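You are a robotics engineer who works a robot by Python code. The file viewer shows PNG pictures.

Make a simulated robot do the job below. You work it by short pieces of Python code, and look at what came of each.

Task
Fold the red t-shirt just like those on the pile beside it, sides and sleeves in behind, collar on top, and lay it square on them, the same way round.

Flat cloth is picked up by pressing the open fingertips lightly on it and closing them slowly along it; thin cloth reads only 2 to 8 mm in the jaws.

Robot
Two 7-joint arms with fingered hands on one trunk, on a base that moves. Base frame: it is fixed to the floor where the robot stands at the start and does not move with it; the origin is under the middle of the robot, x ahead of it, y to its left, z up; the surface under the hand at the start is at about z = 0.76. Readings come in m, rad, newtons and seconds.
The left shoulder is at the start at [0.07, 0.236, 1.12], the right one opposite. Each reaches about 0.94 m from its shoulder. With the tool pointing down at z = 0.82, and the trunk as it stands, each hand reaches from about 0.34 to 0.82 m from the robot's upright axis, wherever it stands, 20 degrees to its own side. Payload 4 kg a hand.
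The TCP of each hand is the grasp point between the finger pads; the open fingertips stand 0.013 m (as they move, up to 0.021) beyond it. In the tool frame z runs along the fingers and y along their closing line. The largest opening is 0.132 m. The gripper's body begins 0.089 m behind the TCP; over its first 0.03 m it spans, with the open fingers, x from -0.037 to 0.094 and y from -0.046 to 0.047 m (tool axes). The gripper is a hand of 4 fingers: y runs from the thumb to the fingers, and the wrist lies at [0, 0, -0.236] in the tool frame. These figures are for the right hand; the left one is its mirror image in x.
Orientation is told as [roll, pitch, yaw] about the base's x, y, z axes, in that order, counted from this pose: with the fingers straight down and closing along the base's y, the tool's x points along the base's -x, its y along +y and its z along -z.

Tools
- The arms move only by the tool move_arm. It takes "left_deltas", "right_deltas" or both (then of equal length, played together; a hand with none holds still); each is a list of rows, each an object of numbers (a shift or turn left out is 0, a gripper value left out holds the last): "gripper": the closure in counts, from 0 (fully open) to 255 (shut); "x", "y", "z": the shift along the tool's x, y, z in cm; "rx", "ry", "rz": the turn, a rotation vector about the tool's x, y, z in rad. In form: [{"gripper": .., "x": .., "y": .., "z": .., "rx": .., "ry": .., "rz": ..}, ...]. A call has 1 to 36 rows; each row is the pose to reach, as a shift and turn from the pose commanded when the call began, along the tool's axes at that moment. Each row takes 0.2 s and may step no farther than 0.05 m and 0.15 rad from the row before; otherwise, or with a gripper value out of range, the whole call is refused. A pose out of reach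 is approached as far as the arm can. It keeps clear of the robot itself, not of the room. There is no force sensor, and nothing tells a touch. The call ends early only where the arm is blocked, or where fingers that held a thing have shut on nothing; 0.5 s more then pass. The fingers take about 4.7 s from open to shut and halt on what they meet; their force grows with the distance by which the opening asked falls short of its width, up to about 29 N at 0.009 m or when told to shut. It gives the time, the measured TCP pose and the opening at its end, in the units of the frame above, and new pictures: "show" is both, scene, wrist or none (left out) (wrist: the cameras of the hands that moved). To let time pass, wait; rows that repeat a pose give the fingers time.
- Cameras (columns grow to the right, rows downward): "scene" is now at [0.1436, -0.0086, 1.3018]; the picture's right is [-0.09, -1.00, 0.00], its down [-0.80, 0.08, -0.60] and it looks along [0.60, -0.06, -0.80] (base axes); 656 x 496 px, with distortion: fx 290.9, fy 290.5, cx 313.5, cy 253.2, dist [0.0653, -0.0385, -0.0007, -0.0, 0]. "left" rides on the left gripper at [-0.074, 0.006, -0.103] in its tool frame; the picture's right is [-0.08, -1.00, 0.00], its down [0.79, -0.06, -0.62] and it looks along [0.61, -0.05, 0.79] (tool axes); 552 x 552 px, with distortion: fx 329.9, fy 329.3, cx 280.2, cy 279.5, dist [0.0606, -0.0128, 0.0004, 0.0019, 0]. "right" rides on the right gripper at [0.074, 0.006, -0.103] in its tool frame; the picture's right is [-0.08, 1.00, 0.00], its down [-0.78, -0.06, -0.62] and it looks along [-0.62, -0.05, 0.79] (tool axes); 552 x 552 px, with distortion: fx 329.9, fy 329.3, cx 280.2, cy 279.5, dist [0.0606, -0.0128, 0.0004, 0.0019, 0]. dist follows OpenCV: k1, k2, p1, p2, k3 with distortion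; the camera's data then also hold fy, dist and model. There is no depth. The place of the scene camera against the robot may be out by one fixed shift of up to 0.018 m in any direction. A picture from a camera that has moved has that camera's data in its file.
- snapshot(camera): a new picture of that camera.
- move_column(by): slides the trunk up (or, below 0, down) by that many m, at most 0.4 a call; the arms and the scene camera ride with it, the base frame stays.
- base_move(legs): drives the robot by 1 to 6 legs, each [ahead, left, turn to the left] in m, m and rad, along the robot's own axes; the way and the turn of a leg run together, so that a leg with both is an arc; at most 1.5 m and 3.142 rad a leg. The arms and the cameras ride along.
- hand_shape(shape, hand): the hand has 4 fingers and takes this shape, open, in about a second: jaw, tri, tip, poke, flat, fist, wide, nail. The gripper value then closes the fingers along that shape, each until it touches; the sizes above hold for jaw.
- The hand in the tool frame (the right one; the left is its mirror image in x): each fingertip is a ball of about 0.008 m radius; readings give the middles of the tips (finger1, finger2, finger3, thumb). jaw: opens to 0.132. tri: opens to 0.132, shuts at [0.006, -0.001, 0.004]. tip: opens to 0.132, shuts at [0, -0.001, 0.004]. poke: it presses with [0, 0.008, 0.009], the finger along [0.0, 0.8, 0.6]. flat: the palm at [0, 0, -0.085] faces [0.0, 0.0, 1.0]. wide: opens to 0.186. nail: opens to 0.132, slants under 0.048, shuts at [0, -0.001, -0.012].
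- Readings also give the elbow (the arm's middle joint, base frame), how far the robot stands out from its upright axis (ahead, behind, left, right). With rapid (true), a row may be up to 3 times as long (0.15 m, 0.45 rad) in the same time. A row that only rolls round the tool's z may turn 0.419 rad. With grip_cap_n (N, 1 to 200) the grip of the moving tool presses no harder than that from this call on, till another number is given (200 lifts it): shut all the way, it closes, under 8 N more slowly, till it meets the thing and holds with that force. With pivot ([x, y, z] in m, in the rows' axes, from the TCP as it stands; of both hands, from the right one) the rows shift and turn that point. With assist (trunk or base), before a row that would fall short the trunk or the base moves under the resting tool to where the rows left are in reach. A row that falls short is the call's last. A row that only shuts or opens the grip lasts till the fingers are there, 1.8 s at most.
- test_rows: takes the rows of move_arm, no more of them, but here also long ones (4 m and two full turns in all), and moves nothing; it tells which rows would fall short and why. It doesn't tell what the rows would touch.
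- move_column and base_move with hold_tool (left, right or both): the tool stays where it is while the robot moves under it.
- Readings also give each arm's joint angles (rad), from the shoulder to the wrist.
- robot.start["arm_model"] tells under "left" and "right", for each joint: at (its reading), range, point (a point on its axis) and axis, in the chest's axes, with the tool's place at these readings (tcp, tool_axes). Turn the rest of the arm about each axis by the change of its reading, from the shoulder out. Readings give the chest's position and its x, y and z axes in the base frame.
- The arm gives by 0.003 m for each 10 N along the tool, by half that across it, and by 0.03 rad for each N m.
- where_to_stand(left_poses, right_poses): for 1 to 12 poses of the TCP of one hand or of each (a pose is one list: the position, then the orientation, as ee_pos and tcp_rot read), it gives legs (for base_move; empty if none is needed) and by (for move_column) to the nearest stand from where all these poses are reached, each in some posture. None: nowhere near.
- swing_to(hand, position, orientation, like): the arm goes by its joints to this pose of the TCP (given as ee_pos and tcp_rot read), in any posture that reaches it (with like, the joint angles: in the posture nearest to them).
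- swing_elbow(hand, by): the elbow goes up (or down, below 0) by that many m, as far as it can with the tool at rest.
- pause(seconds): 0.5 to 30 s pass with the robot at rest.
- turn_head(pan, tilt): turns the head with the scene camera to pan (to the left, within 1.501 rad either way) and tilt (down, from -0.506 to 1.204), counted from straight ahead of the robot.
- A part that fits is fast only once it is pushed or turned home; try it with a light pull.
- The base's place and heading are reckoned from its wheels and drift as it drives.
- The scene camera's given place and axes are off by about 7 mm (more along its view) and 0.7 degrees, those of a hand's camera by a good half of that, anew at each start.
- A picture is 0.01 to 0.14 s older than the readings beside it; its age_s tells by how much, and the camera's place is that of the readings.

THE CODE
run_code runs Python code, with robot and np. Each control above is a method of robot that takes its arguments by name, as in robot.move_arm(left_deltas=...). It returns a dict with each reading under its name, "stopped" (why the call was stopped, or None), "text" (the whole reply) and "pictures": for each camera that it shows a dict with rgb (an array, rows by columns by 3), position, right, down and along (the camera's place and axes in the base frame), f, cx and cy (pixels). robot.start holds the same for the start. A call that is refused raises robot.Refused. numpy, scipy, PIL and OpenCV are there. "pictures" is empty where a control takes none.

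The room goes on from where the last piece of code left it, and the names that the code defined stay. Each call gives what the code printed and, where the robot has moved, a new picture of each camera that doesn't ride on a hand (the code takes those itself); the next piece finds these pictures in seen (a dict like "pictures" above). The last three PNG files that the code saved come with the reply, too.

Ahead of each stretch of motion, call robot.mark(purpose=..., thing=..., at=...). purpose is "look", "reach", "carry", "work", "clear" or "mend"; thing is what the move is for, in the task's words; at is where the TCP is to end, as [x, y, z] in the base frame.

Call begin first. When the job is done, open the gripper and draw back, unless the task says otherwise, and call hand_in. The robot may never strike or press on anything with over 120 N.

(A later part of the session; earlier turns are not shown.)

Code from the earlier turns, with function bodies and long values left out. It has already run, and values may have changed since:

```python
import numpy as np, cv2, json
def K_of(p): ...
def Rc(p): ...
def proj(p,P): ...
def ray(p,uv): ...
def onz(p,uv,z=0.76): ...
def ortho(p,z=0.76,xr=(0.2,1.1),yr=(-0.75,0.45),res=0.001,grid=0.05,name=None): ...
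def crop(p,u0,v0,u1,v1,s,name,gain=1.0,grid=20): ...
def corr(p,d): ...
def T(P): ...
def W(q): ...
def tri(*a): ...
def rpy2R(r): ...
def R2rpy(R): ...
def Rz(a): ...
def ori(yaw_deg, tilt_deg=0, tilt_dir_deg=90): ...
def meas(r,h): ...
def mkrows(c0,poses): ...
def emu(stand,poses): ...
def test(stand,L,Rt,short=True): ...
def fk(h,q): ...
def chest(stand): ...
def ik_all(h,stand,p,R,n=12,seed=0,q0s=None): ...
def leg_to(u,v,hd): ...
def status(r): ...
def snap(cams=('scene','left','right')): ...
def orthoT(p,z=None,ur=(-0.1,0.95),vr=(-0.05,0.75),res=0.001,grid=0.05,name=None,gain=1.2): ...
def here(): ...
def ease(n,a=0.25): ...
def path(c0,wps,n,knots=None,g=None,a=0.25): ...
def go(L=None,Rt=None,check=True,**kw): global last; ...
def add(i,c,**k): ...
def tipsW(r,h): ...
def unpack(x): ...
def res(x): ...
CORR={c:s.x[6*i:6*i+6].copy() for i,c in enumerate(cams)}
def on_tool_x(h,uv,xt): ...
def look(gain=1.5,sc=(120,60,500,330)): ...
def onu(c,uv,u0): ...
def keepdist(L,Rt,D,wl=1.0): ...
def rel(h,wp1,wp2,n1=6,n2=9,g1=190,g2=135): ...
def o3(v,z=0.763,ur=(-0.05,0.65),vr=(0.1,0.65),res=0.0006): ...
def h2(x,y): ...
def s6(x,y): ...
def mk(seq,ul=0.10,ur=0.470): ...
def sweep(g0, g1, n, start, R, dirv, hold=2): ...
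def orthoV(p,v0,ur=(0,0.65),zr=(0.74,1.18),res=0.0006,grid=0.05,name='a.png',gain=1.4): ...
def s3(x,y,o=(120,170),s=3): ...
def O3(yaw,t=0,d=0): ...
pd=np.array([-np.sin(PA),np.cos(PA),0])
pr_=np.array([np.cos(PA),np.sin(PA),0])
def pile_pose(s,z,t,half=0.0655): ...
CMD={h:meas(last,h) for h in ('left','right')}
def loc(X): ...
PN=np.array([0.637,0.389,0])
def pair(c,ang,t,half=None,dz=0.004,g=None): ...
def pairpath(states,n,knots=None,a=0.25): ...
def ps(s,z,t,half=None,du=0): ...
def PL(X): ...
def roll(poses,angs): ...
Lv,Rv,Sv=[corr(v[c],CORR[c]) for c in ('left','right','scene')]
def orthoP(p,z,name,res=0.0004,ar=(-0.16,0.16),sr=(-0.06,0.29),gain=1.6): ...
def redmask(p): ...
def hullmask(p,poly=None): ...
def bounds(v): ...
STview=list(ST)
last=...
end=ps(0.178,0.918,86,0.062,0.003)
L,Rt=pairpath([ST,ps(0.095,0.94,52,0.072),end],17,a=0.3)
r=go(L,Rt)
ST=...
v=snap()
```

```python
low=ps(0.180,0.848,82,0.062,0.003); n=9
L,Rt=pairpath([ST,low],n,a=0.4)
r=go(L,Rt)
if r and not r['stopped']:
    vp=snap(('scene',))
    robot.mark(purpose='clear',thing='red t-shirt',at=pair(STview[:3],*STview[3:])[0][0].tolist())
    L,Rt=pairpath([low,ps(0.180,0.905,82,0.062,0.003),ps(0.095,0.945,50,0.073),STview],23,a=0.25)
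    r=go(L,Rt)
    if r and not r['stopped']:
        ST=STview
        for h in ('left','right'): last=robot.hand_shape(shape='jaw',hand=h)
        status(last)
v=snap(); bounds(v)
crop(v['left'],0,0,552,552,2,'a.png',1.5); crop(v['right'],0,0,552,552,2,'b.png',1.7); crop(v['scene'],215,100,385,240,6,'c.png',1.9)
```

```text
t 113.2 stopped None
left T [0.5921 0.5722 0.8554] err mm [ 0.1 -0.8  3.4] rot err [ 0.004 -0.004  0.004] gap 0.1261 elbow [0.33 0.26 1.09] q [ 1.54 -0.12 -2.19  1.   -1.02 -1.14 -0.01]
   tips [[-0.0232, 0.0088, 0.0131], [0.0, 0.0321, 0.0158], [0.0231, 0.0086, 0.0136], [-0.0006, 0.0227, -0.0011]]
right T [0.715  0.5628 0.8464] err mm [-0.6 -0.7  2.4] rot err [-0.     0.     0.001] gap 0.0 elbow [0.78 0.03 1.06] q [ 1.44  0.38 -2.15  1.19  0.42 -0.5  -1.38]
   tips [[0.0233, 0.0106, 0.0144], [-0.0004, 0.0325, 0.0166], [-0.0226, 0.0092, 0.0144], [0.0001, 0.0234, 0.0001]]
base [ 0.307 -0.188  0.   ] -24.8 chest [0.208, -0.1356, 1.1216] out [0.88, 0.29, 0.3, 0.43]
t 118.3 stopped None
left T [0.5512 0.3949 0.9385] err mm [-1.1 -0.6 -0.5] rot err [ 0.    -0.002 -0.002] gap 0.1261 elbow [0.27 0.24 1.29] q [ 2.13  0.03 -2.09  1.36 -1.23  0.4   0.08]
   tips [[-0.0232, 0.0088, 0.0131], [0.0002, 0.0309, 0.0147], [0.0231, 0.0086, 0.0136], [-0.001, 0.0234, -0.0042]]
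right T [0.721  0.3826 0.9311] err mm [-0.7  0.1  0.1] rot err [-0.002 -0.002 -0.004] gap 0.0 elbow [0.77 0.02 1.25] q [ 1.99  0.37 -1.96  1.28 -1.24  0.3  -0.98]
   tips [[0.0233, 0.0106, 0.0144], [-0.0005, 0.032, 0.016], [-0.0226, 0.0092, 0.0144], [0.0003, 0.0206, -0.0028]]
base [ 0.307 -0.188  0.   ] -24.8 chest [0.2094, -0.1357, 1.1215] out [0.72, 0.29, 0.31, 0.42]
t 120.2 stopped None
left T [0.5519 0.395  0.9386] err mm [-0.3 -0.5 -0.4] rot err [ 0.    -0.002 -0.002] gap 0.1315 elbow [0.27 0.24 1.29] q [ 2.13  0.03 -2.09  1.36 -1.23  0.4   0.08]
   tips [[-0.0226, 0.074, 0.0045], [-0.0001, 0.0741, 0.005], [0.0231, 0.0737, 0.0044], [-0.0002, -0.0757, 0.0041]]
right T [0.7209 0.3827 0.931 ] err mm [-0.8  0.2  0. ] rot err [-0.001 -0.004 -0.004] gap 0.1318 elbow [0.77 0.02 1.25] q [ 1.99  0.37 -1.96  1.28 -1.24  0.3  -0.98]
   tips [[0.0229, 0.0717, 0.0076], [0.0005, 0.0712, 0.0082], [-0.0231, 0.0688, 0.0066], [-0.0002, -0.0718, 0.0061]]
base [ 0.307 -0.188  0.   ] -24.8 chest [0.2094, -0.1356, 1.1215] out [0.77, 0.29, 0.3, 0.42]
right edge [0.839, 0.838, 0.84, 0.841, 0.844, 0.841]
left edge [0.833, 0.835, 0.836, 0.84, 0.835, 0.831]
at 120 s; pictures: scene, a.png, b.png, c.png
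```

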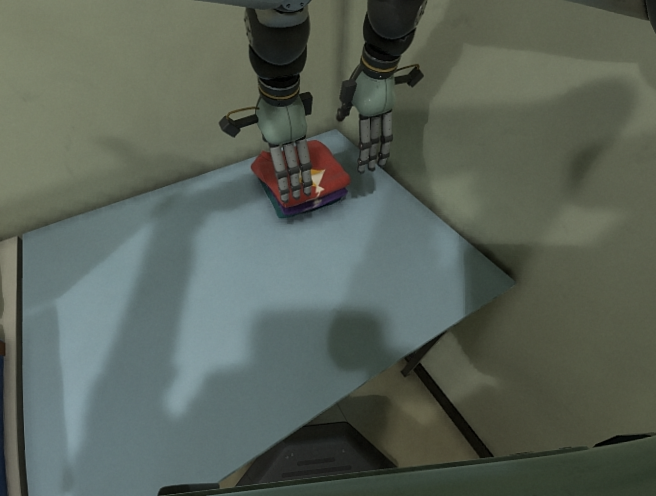

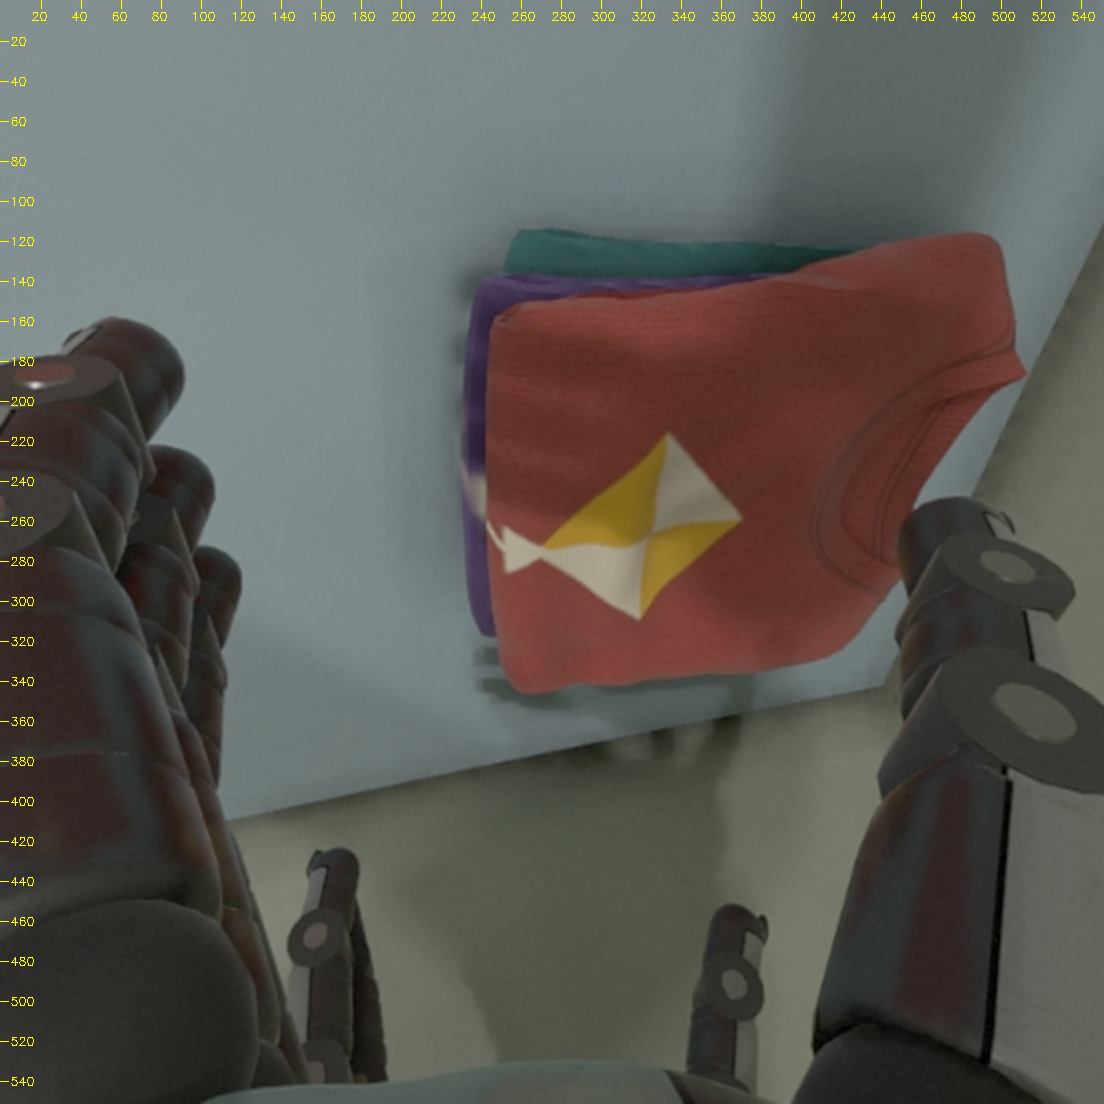

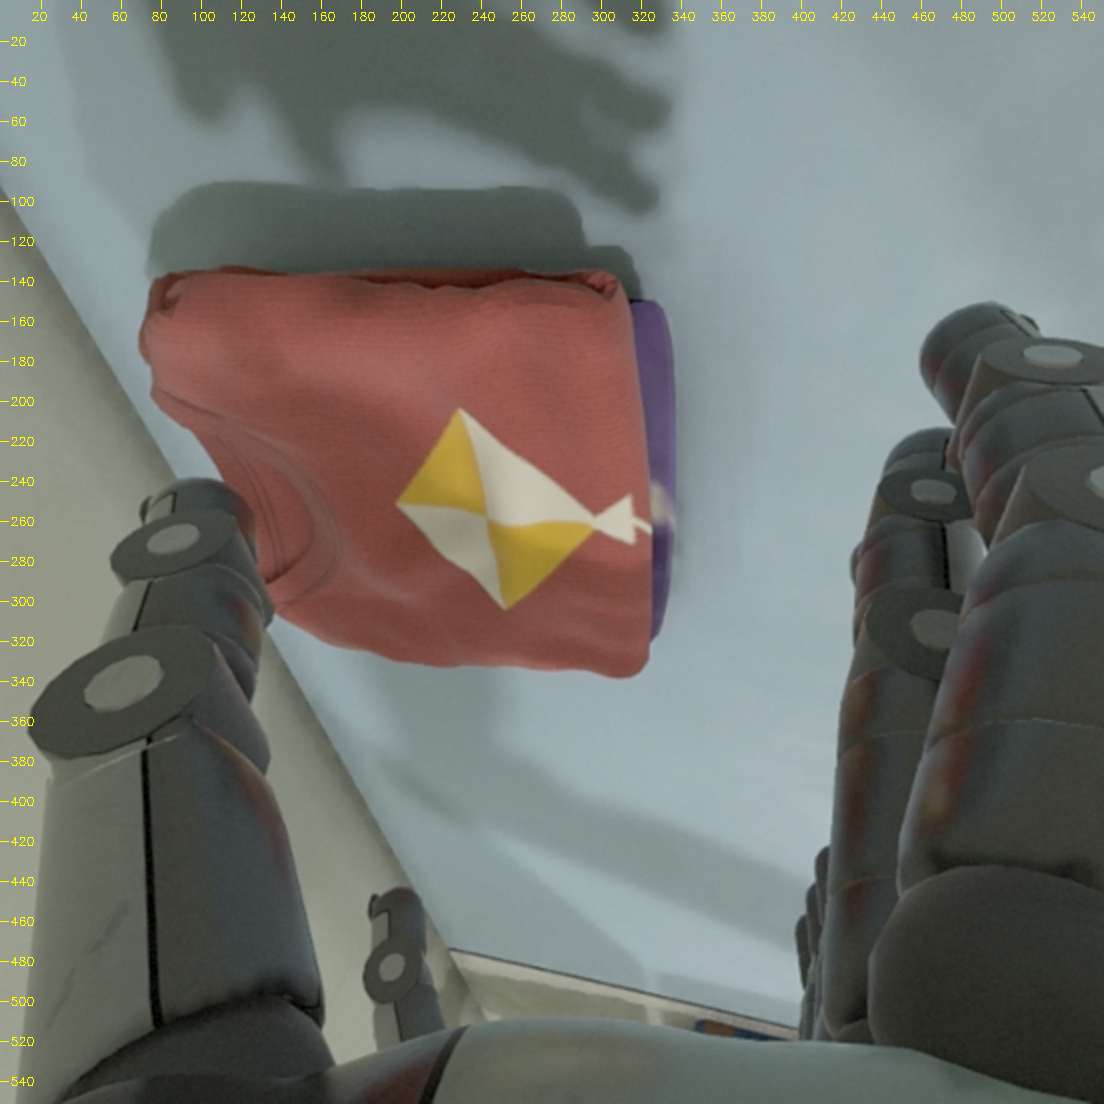

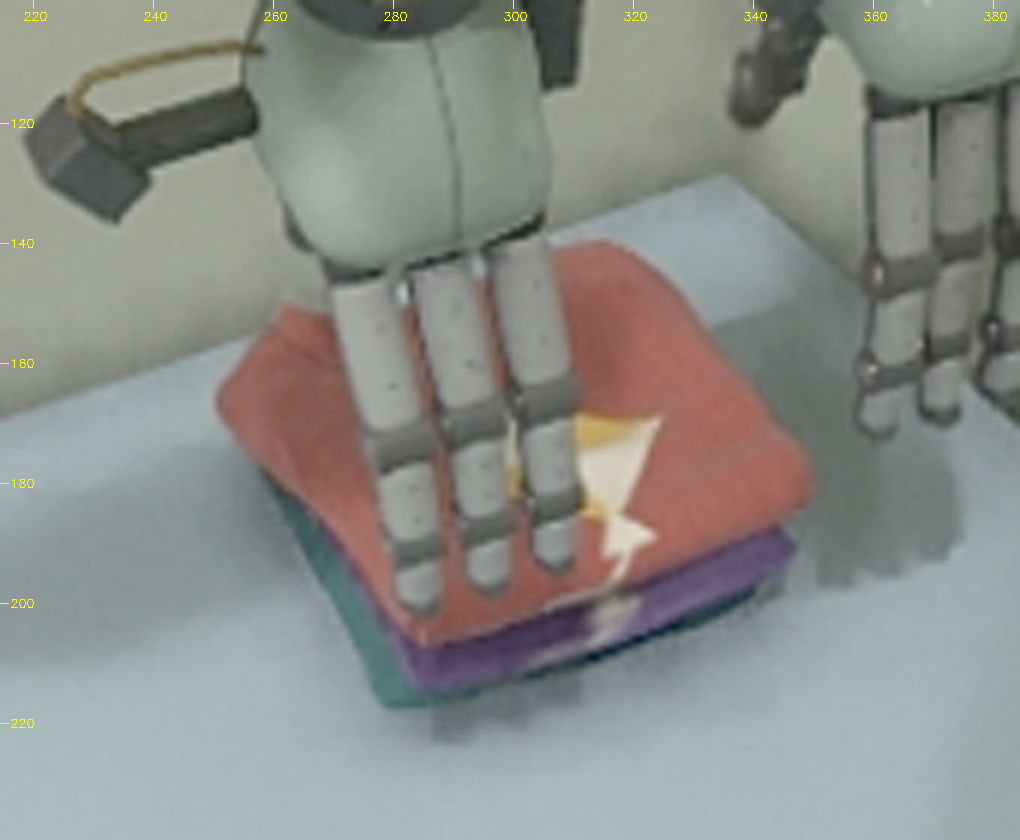

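```python
end=[0.36,0.30,1.02,-12,8,0.10]
robot.mark(purpose='clear',thing='red t-shirt',at=pair(end[:3],*end[3:])[0][0].tolist())
L,Rt=pairpath([ST,end],13,a=0.35)
r=go(L,Rt)
v=snap()
Sv=corr(v['scene'],CORR['scene'])
crop(v['scene'],225,115,375,235,7,'a.png',1.7)
orthoP(Sv,0.82,'b.png')
crop(v['left'],0,0,552,552,2,'c.png',1.6)
```

```text
t 124.0 stopped None
left T [0.262  0.3209 1.024 ] err mm [-0.2  0.1  0. ] rot err [ 0.004 -0.    -0.005] gap 0.1312 elbow [-0.03  0.2   1.35] q [ 2.67  0.79 -2.21  2.19 -1.33  0.56 -0.11]
   tips [[-0.0226, 0.074, 0.0045], [-0.0001, 0.0741, 0.005], [0.0231, 0.0737, 0.0044], [0.0002, -0.0762, 0.0027]]
right T [0.4573 0.2788 1.0164] err mm [-0.5 -0.4  0.4] rot err [-0.003 -0.004 -0.001] gap 0.1312 elbow [0.65 0.02 1.36] q [ 2.34  0.05 -1.87  1.68 -1.21  0.59 -0.14]
   tips [[0.0235, 0.0731, 0.0062], [0.0002, 0.0739, 0.0054], [-0.0235, 0.0747, 0.0047], [-0.0003, -0.0756, 0.0031]]
base [ 0.307 -0.188  0.   ] -24.8 chest [0.2084, -0.1338, 1.121] out [0.57, 0.29, 0.55, 0.3]
at 124 s; pictures: scene, a.png, b.png, c.png
```

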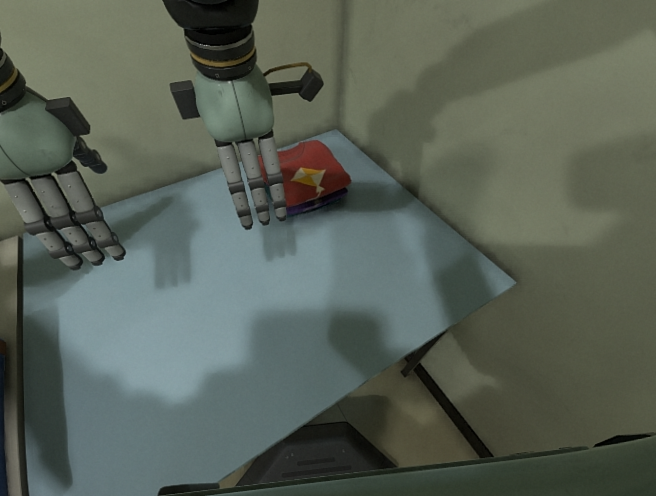

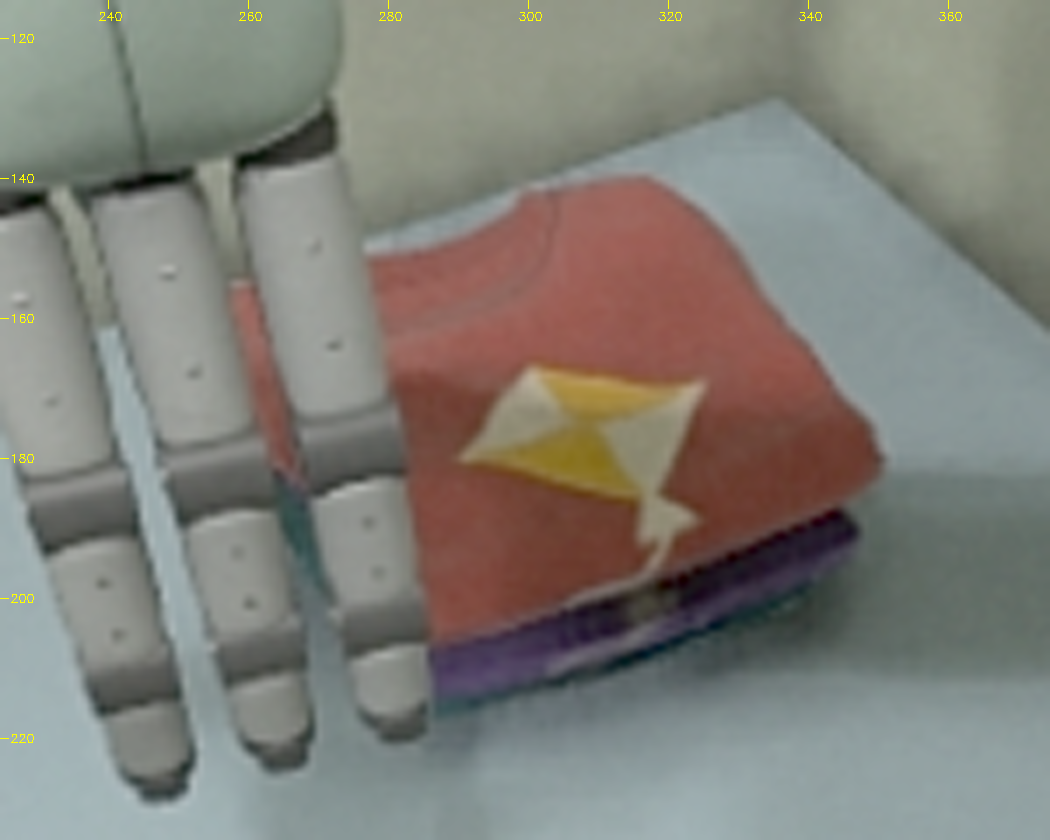

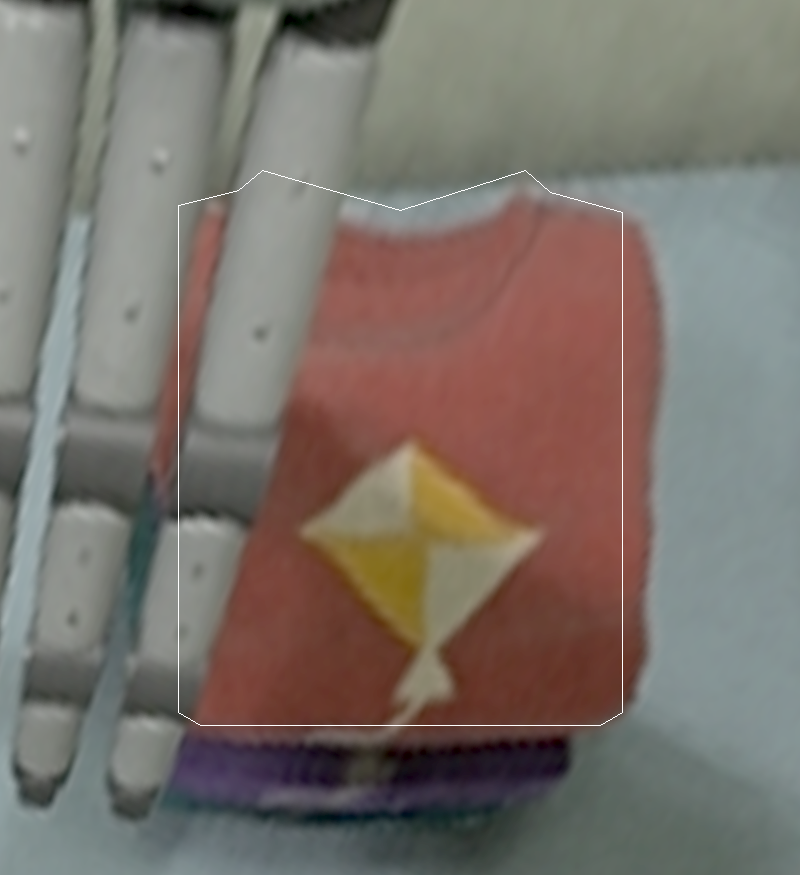

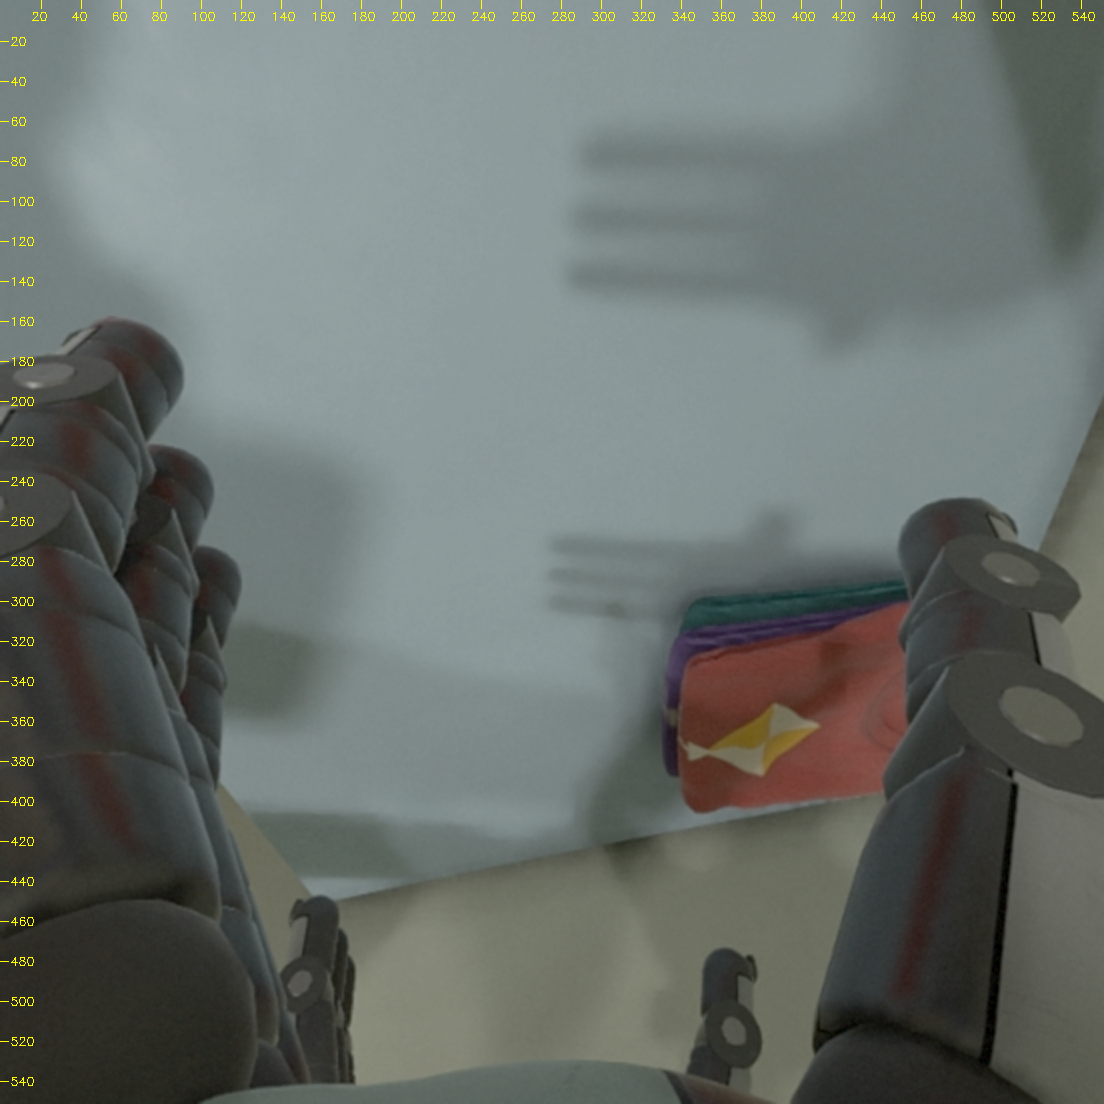

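Request:
hand_in()

```text
Handed in.
```

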